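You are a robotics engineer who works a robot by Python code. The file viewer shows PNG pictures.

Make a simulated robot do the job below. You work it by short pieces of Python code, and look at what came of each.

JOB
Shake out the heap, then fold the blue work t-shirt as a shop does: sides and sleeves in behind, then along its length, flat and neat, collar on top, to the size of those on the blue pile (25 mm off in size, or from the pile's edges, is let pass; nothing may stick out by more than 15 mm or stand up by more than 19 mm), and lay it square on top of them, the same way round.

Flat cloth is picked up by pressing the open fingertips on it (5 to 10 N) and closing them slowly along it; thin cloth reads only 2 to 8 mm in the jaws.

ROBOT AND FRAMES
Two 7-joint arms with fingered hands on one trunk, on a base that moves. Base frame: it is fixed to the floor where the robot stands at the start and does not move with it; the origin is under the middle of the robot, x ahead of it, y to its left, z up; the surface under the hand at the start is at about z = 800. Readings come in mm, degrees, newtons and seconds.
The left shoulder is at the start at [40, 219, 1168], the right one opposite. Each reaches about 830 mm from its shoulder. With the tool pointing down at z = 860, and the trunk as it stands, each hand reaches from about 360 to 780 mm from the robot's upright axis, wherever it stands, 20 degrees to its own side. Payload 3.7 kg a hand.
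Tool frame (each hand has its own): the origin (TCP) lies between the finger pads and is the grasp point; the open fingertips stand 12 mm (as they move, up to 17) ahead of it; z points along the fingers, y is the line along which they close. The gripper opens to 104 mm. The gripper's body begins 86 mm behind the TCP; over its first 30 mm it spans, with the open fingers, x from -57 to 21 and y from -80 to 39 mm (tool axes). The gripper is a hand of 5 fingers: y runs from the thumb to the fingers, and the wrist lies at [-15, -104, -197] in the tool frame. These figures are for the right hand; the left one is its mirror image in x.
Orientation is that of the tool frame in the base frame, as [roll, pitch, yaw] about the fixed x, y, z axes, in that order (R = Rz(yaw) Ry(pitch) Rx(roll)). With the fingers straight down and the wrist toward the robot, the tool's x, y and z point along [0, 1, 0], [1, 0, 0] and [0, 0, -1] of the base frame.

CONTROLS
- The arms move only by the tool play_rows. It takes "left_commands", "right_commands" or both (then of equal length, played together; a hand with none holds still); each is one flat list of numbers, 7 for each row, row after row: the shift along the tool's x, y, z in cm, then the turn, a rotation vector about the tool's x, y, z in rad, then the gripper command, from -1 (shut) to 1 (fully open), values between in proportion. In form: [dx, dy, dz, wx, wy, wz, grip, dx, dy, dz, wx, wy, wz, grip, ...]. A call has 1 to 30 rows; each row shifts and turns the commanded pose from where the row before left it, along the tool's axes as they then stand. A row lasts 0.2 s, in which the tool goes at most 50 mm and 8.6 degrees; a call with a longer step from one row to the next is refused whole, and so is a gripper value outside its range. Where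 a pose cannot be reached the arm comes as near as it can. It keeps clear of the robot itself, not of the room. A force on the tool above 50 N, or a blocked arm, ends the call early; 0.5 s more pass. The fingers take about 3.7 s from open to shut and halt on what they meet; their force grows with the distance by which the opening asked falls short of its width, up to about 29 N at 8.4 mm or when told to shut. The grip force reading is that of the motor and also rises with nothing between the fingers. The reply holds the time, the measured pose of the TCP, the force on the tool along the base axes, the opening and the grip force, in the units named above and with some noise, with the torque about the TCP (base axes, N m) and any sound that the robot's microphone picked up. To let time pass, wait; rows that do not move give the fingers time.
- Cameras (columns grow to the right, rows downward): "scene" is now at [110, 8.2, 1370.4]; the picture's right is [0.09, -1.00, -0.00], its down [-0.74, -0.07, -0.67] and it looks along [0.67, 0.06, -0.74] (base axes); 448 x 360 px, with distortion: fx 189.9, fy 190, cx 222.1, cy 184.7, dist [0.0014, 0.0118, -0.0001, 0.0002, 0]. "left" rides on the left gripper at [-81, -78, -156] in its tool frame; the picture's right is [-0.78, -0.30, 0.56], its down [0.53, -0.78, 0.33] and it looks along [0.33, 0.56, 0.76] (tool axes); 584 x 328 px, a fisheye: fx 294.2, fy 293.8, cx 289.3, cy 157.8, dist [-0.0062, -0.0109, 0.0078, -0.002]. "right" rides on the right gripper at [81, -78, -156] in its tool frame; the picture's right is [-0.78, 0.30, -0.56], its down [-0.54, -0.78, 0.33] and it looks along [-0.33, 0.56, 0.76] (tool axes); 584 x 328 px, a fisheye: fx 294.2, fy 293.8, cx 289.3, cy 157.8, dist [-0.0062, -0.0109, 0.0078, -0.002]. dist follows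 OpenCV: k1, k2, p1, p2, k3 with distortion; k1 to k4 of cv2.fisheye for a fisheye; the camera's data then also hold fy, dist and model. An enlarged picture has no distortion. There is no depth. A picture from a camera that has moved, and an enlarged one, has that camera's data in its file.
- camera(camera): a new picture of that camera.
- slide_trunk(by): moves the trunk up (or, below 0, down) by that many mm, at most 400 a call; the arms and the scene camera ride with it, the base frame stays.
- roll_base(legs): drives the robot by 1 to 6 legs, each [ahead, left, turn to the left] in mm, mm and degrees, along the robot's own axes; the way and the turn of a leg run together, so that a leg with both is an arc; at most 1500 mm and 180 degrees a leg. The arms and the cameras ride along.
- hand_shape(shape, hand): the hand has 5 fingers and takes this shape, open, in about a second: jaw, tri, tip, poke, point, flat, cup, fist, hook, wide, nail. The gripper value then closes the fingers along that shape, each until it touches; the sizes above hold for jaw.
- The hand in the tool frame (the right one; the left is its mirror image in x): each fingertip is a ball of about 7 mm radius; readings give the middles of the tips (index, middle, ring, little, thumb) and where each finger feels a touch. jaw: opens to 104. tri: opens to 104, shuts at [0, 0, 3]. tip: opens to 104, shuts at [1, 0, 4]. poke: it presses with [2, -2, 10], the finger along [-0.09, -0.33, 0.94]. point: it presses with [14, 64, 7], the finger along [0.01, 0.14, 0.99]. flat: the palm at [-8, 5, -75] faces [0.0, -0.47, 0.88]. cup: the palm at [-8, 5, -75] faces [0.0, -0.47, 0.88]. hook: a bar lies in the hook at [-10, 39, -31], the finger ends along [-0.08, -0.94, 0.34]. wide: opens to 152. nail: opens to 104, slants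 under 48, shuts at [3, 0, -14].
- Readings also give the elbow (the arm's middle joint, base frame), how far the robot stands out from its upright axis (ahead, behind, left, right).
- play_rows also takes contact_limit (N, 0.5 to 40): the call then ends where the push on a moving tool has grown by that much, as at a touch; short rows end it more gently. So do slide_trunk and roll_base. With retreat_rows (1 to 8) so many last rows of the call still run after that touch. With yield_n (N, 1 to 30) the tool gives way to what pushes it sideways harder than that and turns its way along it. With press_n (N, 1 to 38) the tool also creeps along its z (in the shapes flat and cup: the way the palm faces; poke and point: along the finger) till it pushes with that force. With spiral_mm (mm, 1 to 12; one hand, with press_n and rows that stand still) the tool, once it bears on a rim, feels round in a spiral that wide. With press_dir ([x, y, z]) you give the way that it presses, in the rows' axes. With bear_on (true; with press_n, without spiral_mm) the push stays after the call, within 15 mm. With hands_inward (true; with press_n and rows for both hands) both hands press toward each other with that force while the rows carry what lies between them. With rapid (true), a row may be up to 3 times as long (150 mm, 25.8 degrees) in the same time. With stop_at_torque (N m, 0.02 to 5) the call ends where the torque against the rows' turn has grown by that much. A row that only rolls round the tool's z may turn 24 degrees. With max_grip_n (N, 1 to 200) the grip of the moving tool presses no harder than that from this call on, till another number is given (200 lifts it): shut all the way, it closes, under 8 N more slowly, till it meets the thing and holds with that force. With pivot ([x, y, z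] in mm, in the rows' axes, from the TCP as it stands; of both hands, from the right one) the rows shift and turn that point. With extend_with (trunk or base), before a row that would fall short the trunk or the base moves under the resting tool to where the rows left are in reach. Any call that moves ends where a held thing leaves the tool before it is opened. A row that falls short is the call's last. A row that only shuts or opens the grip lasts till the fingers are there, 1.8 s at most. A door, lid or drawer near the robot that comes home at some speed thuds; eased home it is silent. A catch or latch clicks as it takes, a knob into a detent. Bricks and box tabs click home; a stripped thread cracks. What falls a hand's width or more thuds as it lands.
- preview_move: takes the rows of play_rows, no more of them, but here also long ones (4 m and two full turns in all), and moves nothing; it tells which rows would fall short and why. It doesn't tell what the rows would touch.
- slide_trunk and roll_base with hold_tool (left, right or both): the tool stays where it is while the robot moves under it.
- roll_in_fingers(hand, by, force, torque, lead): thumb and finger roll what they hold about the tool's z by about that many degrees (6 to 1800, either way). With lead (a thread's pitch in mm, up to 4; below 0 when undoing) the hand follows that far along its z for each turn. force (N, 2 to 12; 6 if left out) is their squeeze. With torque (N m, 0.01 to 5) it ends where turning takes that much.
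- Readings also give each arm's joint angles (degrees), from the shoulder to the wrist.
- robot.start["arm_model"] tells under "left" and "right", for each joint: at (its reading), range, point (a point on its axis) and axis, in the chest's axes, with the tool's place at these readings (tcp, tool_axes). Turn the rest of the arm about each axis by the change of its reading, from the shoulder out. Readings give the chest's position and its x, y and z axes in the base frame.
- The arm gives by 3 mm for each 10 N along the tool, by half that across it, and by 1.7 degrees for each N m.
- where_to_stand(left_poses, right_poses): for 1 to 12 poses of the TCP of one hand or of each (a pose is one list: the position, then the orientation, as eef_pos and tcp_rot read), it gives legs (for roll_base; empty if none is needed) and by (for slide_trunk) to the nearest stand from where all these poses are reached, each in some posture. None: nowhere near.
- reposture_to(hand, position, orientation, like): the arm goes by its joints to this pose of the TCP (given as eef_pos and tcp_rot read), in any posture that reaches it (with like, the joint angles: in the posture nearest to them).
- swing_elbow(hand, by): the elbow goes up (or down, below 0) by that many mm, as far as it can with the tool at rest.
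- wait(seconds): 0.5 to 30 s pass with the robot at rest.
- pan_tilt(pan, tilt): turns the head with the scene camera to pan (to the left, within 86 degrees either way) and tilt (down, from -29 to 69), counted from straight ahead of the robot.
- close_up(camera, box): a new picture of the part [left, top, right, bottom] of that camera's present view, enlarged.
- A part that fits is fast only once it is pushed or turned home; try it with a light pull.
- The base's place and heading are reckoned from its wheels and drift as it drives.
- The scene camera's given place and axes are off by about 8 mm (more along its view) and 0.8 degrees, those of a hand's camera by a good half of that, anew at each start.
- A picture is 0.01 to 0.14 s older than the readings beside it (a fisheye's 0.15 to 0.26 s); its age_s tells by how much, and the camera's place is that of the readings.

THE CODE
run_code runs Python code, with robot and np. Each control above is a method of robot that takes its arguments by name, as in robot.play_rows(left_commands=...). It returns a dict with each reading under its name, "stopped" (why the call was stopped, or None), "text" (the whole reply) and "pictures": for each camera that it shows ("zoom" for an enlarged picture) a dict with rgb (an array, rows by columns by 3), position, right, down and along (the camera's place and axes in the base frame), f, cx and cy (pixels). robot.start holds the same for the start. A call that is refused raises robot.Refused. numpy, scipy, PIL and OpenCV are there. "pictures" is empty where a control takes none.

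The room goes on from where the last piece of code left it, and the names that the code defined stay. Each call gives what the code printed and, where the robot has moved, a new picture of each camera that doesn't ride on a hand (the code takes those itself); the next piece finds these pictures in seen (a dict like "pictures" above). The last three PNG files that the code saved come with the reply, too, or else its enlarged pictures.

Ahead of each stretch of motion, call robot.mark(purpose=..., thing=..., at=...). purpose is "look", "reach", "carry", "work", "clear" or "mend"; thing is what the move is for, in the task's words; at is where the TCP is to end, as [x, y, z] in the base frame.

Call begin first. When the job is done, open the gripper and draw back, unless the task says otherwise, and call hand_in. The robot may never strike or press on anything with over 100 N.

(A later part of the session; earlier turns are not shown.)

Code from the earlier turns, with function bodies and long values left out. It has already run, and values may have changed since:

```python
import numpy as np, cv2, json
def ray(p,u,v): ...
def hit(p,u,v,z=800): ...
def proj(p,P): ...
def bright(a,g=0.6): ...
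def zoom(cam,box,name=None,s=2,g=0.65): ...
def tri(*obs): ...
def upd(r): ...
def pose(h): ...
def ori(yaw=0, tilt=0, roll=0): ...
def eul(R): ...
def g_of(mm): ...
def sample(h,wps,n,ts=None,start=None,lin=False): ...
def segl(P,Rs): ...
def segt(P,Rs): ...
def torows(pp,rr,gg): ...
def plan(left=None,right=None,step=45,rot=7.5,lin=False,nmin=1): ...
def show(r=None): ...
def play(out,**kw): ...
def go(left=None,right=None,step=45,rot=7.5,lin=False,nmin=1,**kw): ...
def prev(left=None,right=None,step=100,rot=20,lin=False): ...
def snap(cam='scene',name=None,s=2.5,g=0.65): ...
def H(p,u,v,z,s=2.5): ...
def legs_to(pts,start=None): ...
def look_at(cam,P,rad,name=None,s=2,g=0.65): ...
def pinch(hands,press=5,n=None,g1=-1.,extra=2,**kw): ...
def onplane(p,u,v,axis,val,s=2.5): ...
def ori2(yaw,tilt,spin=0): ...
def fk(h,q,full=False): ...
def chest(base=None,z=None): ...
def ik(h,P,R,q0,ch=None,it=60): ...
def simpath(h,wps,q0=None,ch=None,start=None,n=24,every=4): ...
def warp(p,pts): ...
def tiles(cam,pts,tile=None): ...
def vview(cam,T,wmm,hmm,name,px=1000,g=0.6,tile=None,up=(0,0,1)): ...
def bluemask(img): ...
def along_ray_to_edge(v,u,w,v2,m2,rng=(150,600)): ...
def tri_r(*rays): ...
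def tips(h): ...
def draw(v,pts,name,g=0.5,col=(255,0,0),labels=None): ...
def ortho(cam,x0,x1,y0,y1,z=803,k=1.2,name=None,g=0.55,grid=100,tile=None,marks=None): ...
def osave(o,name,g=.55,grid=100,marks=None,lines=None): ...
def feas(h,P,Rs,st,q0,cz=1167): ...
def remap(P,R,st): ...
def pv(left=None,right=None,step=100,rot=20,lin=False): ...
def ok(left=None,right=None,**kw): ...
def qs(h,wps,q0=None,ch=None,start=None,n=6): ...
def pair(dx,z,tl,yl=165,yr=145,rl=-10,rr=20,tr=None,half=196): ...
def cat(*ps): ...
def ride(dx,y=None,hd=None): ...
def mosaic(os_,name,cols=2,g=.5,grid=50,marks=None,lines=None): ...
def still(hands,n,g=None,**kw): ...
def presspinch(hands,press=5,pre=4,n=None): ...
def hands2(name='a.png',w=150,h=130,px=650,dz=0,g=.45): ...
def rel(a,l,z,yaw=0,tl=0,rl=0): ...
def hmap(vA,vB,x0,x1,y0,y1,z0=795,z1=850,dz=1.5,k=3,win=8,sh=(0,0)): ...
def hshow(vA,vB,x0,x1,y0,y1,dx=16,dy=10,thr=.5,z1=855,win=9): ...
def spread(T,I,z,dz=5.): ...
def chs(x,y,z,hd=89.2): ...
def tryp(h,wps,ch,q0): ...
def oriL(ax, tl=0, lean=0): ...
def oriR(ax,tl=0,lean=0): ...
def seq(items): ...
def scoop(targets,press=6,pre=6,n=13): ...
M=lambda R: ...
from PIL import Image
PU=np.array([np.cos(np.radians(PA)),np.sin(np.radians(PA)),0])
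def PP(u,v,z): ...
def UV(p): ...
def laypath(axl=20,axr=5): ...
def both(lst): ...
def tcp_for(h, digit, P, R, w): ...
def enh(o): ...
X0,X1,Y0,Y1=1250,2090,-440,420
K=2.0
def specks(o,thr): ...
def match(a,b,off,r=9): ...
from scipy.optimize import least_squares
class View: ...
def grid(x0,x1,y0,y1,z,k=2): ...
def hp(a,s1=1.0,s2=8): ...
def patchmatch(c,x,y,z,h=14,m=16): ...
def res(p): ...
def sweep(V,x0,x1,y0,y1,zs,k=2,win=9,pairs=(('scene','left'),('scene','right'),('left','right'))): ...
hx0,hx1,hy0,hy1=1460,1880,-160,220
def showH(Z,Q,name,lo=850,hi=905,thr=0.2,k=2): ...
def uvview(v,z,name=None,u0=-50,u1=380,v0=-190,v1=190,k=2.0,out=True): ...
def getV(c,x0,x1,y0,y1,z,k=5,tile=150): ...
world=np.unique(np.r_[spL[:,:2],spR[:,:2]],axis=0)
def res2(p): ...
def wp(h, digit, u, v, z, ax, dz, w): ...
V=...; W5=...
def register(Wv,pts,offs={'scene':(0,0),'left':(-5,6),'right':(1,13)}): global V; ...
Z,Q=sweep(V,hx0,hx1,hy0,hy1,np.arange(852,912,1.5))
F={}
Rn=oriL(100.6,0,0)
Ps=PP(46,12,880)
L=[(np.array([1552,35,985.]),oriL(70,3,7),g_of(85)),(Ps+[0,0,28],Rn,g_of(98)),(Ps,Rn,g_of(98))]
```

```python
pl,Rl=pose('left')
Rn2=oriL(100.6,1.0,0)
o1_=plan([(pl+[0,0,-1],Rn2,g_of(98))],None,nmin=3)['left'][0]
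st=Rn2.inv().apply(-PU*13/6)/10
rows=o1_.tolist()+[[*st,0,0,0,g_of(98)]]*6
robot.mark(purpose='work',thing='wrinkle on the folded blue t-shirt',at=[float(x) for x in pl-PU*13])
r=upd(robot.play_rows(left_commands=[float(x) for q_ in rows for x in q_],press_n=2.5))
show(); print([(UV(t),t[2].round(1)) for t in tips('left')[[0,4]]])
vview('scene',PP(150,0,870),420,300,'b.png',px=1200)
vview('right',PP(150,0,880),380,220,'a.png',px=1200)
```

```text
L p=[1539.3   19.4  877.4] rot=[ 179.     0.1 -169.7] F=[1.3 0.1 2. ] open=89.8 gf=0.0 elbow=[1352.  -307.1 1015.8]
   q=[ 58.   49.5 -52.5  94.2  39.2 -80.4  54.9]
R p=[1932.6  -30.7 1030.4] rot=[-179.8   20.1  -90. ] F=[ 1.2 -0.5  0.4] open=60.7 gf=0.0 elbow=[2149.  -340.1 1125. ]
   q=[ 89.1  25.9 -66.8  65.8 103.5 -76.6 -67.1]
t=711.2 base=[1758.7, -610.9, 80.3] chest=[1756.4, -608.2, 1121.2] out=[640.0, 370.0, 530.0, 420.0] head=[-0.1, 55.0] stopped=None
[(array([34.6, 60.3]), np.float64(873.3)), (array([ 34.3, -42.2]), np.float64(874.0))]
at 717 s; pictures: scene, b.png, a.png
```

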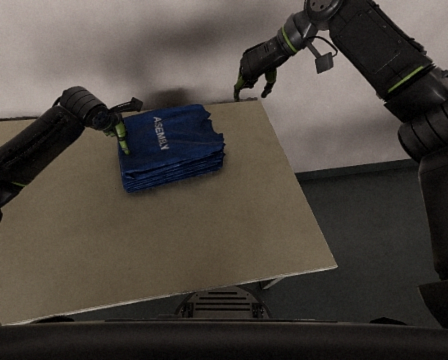

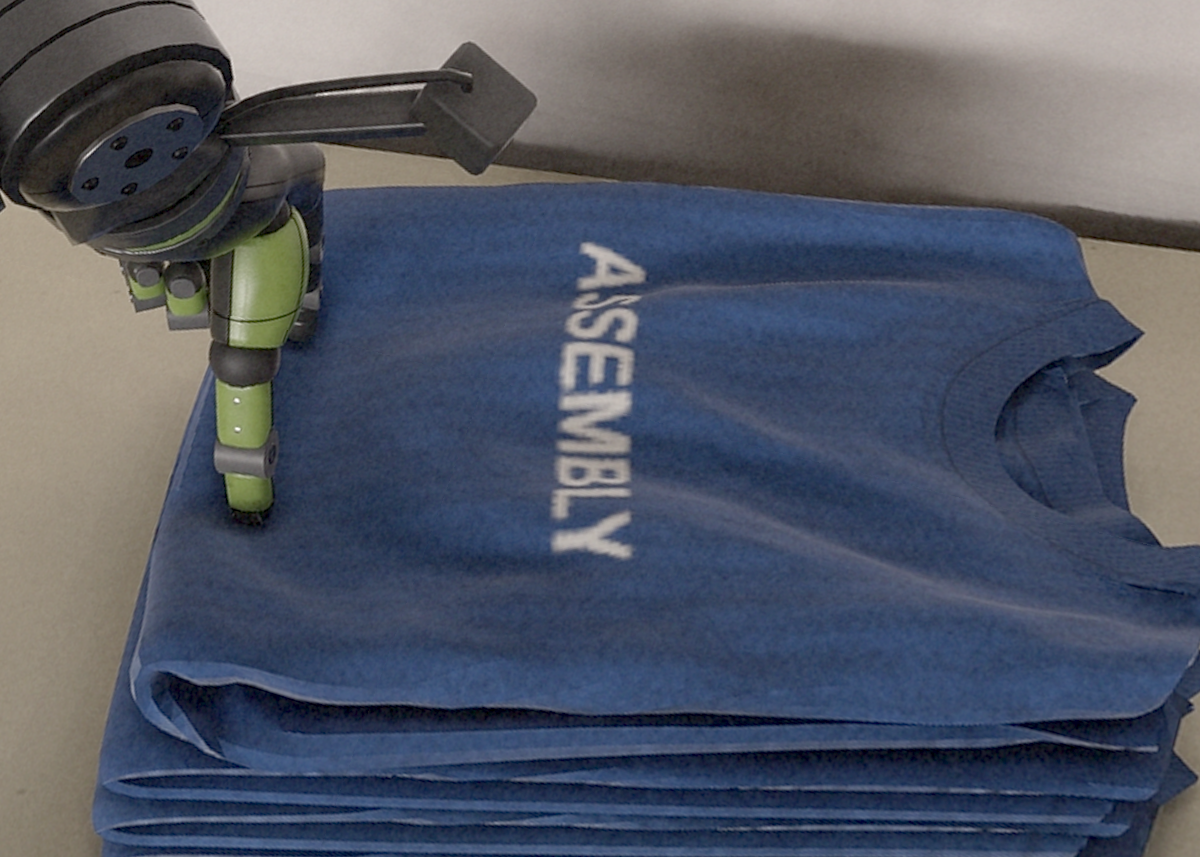

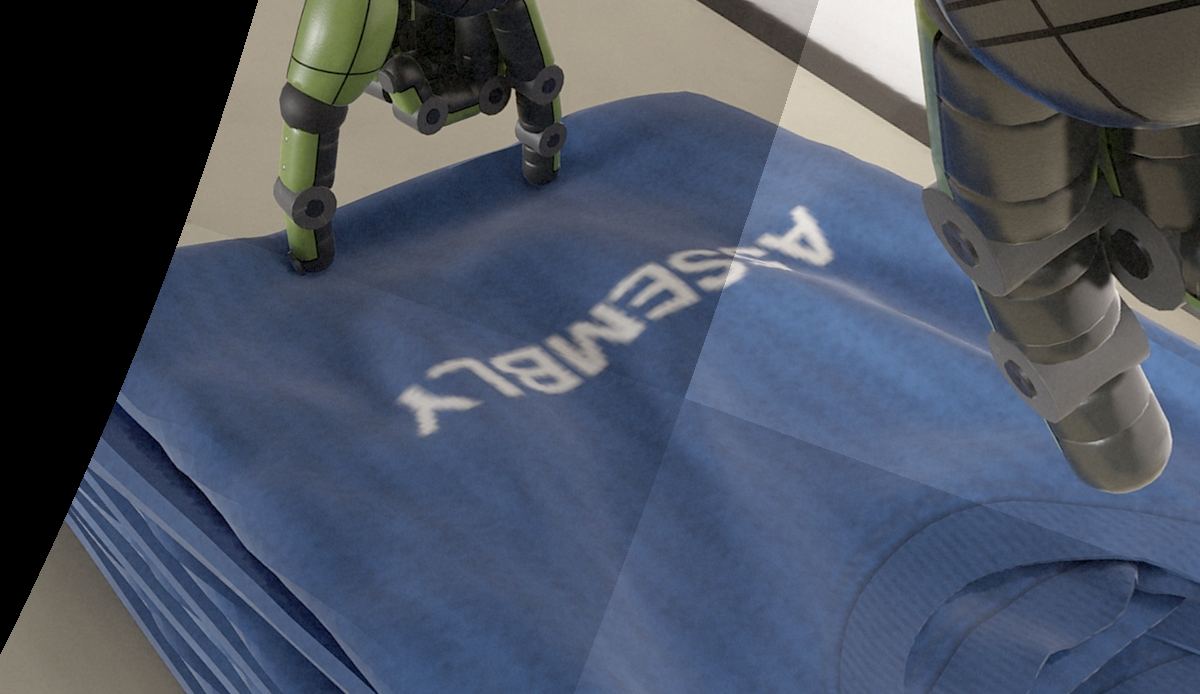

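```python
pl,Rl=pose('left')
L=[(pl+[0,0,35],Rl,g_of(94)),(np.array([1545,35,990.]),oriL(70,3,7),g_of(94)),(np.array([1555,60,1080.]),oriL(25,5,14),g_of(94))]
if ok(left=L):
    robot.mark(purpose='clear',thing='folded blue t-shirt on the blue pile',at=[float(x) for x in L[-1][0]])
    go(left=L,step=25,rot=7)
    show()
    W6={c:ortho(c,X0,X1,Y0,Y1,z=799,k=K,grid=50,tile=170) for c in ['scene','left','right']}
    register(W6,[tuple(PP(u,v,884)) for u,v in [(157,88),(156,65),(154,42),(152,20),(151,-5),(150,-28),(150,-50),(150,-70)]])
    Z,Q=sweep(V,hx0,hx1,hy0,hy1,np.arange(852,912,1.5))
    showH(Z,Q,'a.png')
    Image.fromarray(np.concatenate([uvview(V['left'],879),uvview(V['scene'],879)],1)).save('c.png')
    vview('scene',PP(165,-10,860),460,330,'b.png',px=1300)
```

```text
every row is in reach
L p=[1553.6   60.1 1078.8] rot=[175.  -13.9 114.8] F=[-0.2  0.4  0. ] open=95.8 gf=0.0 elbow=[1387.  -261.1 1110.1]
   q=[ 83.7  42.6 -43.7  63.6  83.6 -84.5 -44.8]
R p=[1932.6  -29.8 1030.3] rot=[-179.8   20.1  -90. ] F=[ 1.  -0.4  0.6] open=60.7 gf=0.0 elbow=[2149.  -340.1 1125. ]
   q=[ 89.   25.9 -66.8  65.8 103.5 -76.5 -67.2]
t=723.9 base=[1758.7, -610.9, 80.3] chest=[1756.4, -607.5, 1122.0] out=[670.0, 370.0, 500.0, 420.0] head=[-0.1, 55.0] stopped=None
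scene 16 [-0.  -0.1  0.   0.2 -0.5  0.4]
left 7 [ 0.2  0.7 -0.3 11.8  1.9 -7.6]
right 16 [ 0.7 -0.5  0.9 -2.6 -6.5 -5.5]
[ 0.3  0.9 -0.1 10.   2.6 -8.   0.6 -0.2  0.9 -3.8 -7.  -5.5] [ 0.3  0.8 16.7] [2, 2, 3, 3, 3, 2]
[[1646.6  113.4  886. ]
 [1649.1   94.9  883.2]
 [1653.3   62.9  889.9]
 [1654.6   45.6  886. ]
 [1658.8   10.   876.9]
 [1668.   -39.   883. ]]
at 724 s; pictures: scene, a.png, c.png, b.png
```

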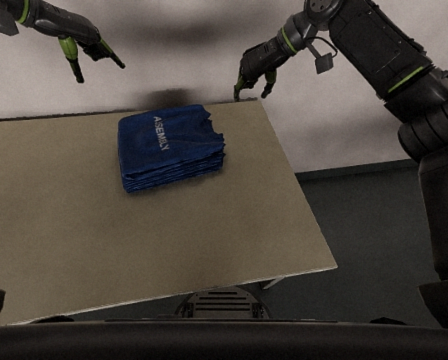

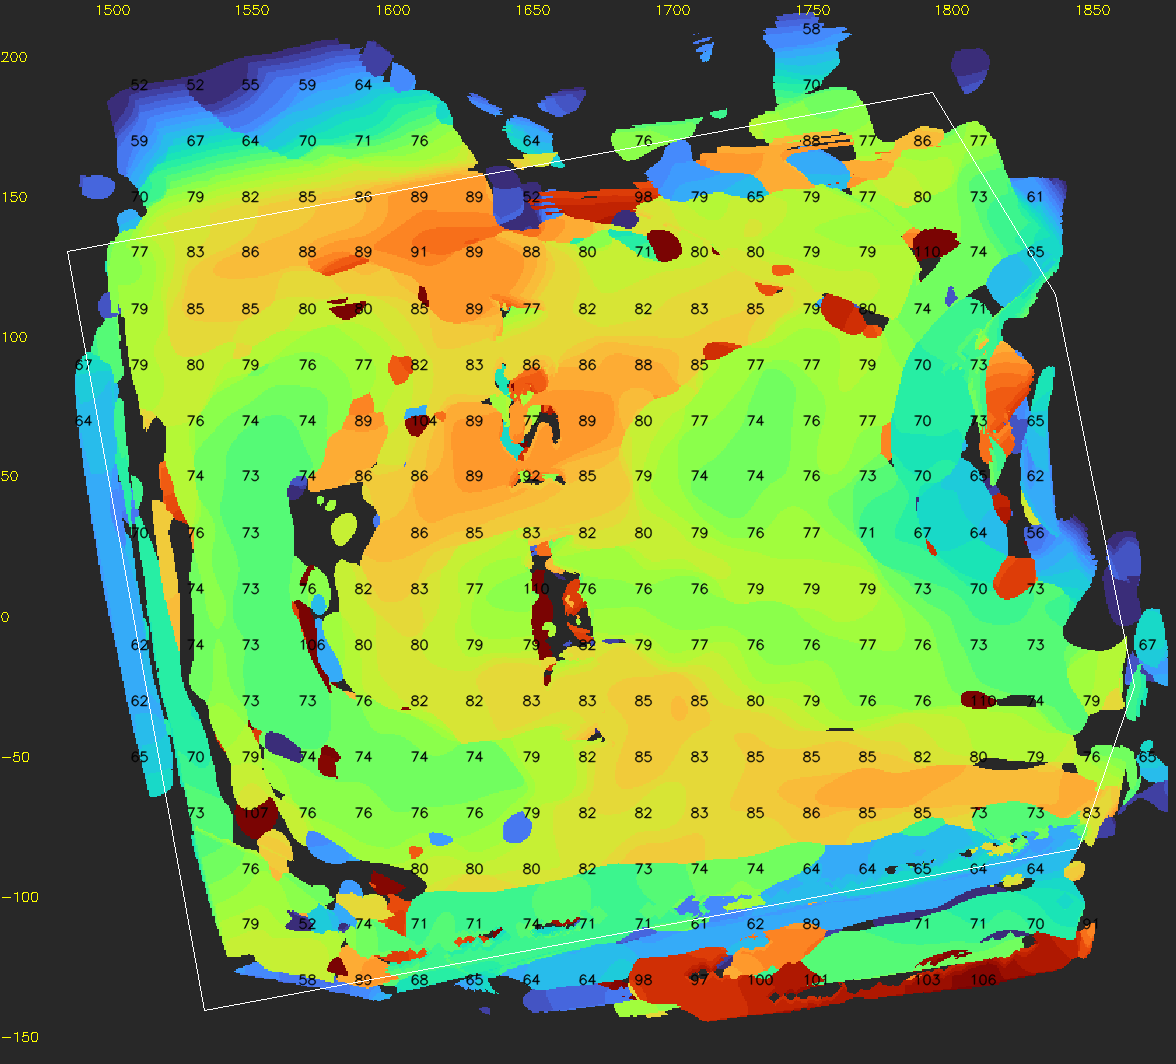

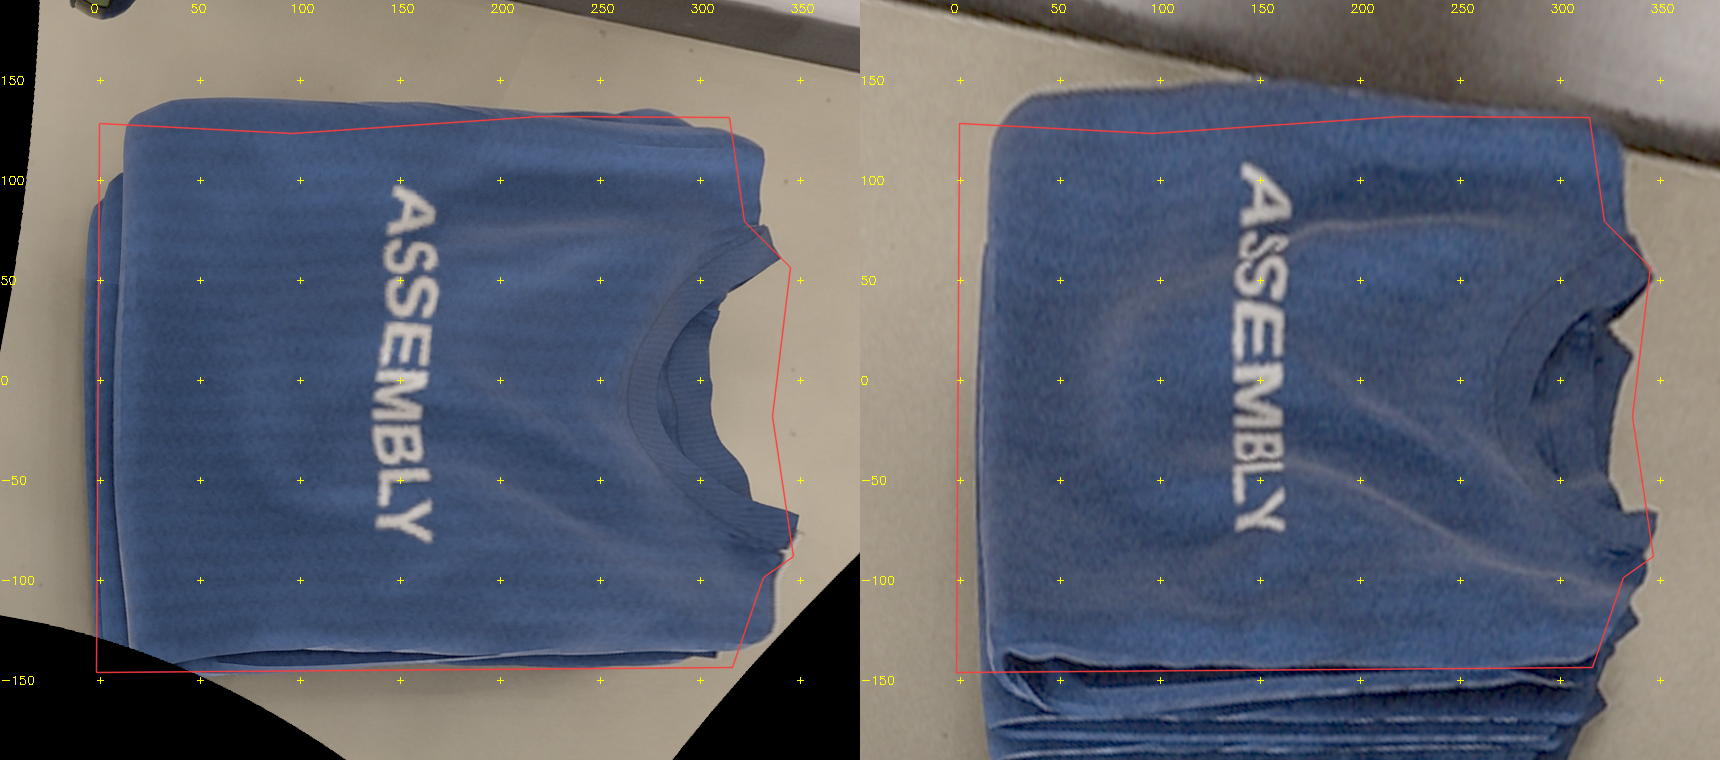

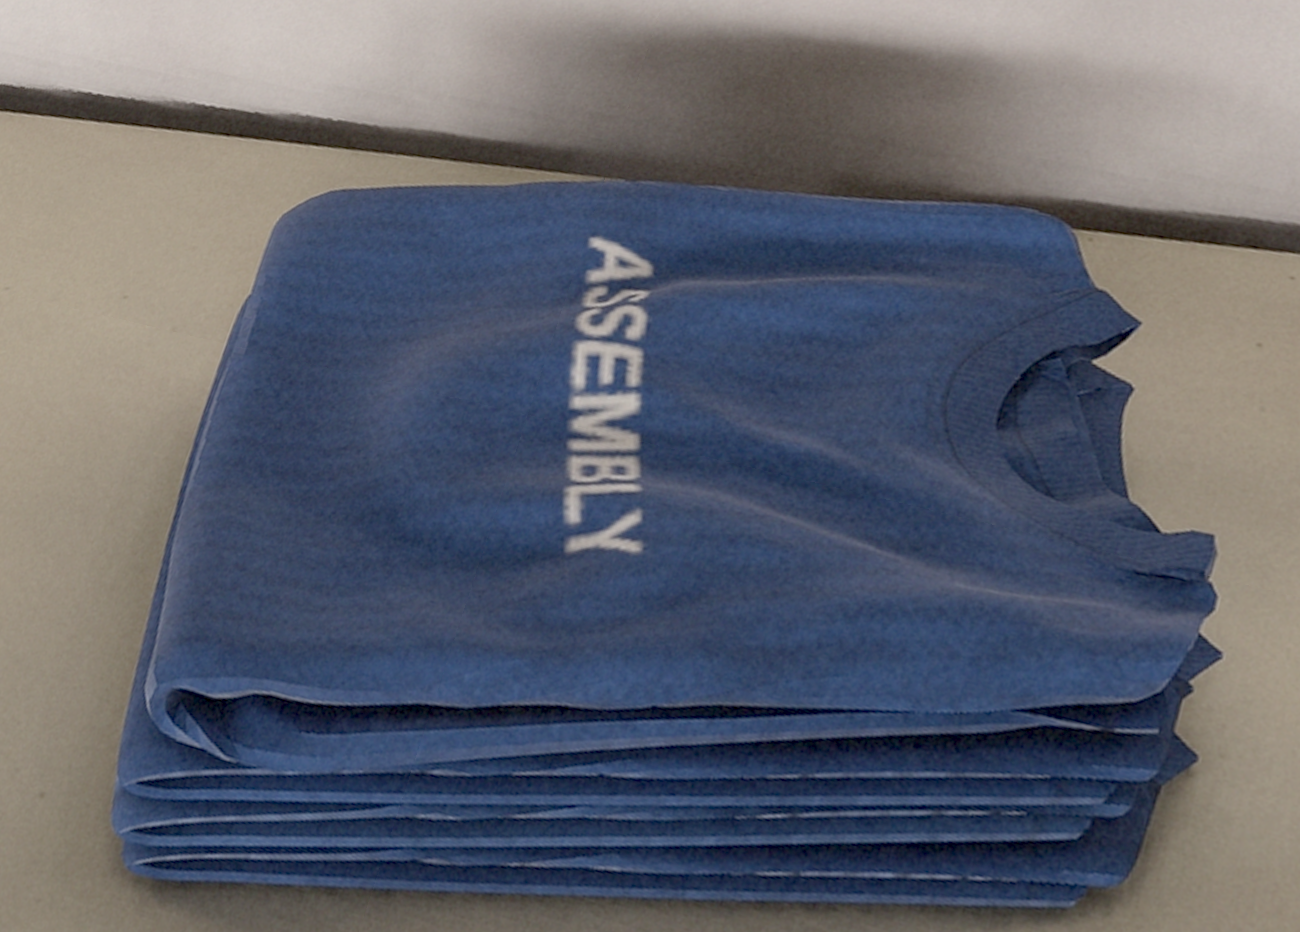

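```python
L=[(np.array([1510,-25,1110.]),oriL(35,3,12),1.0)]
R_=[(np.array([1975,-140,1070.]),oriR(-8,0,16),1.0)]
if ok(left=L,right=R_):
    robot.mark(purpose='clear',thing='folded blue t-shirt on the blue pile',at=[float(x) for x in L[-1][0]])
    go(left=L,right=R_,step=25,nmin=7)
    show()
vview('scene',PP(165,-10,860),460,330,'b.png',px=1300)
vview('left',PP(165,-10,870),480,380,'a.png',px=1100)
snap('scene','c.png')
```

```text
every row is in reach
L p=[1510.5  -25.5 1109.7] rot=[176.6 -12.  125.3] F=[ 0.   0.4 -0.2] open=92.8 gf=0.0 elbow=[1323.  -310.  1109.8]
   q=[ 82.1  57.2 -41.5  86.7  85.9 -89.7 -23.3]
R p=[1975.7 -140.6 1070.2] rot=[-179.8   15.7  -97.7] F=[ 1.1 -0.2  0.1] open=98.0 gf=0.0 elbow=[2227.  -409.9 1135.9]
   q=[ 91.6  44.7 -64.8  93.4 107.3 -79.1 -45.7]
t=726.4 base=[1758.7, -610.9, 80.3] chest=[1756.3, -608.7, 1119.9] out=[590.0, 370.0, 550.0, 500.0] head=[-0.1, 55.0] stopped=None
at 733 s; pictures: scene, b.png, a.png, c.png
```

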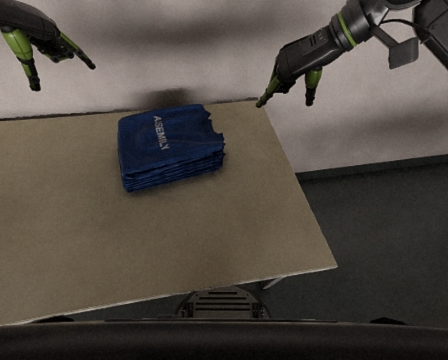

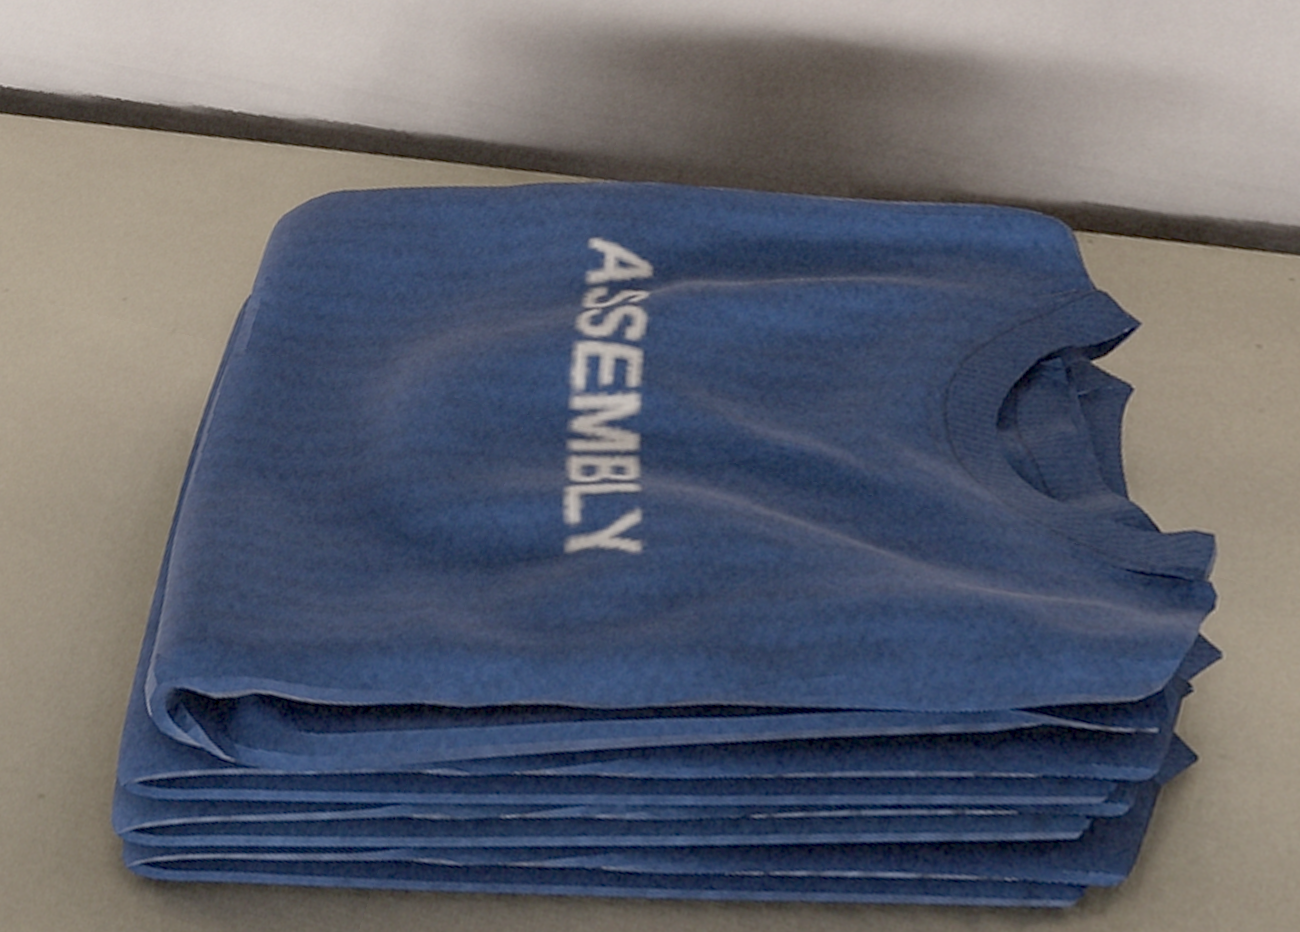

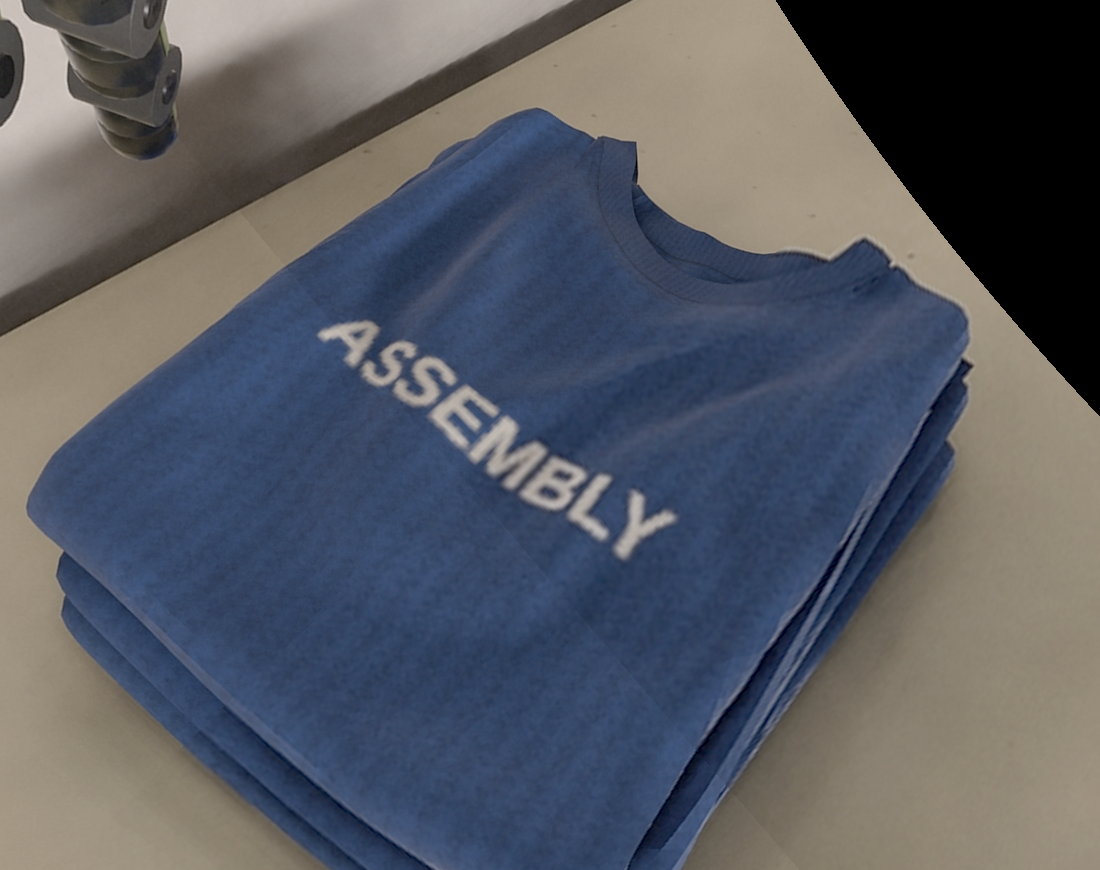

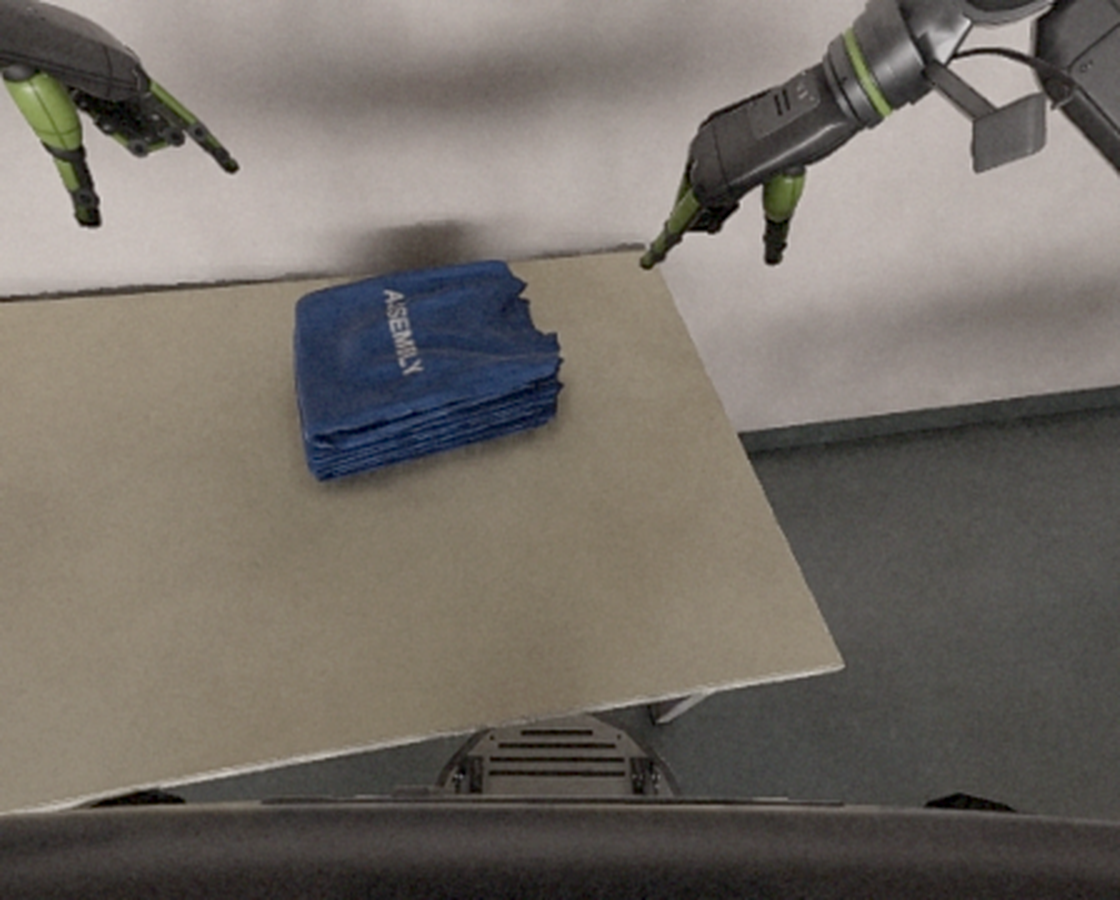

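Request:
hand_in()

```text
Handed in.
```

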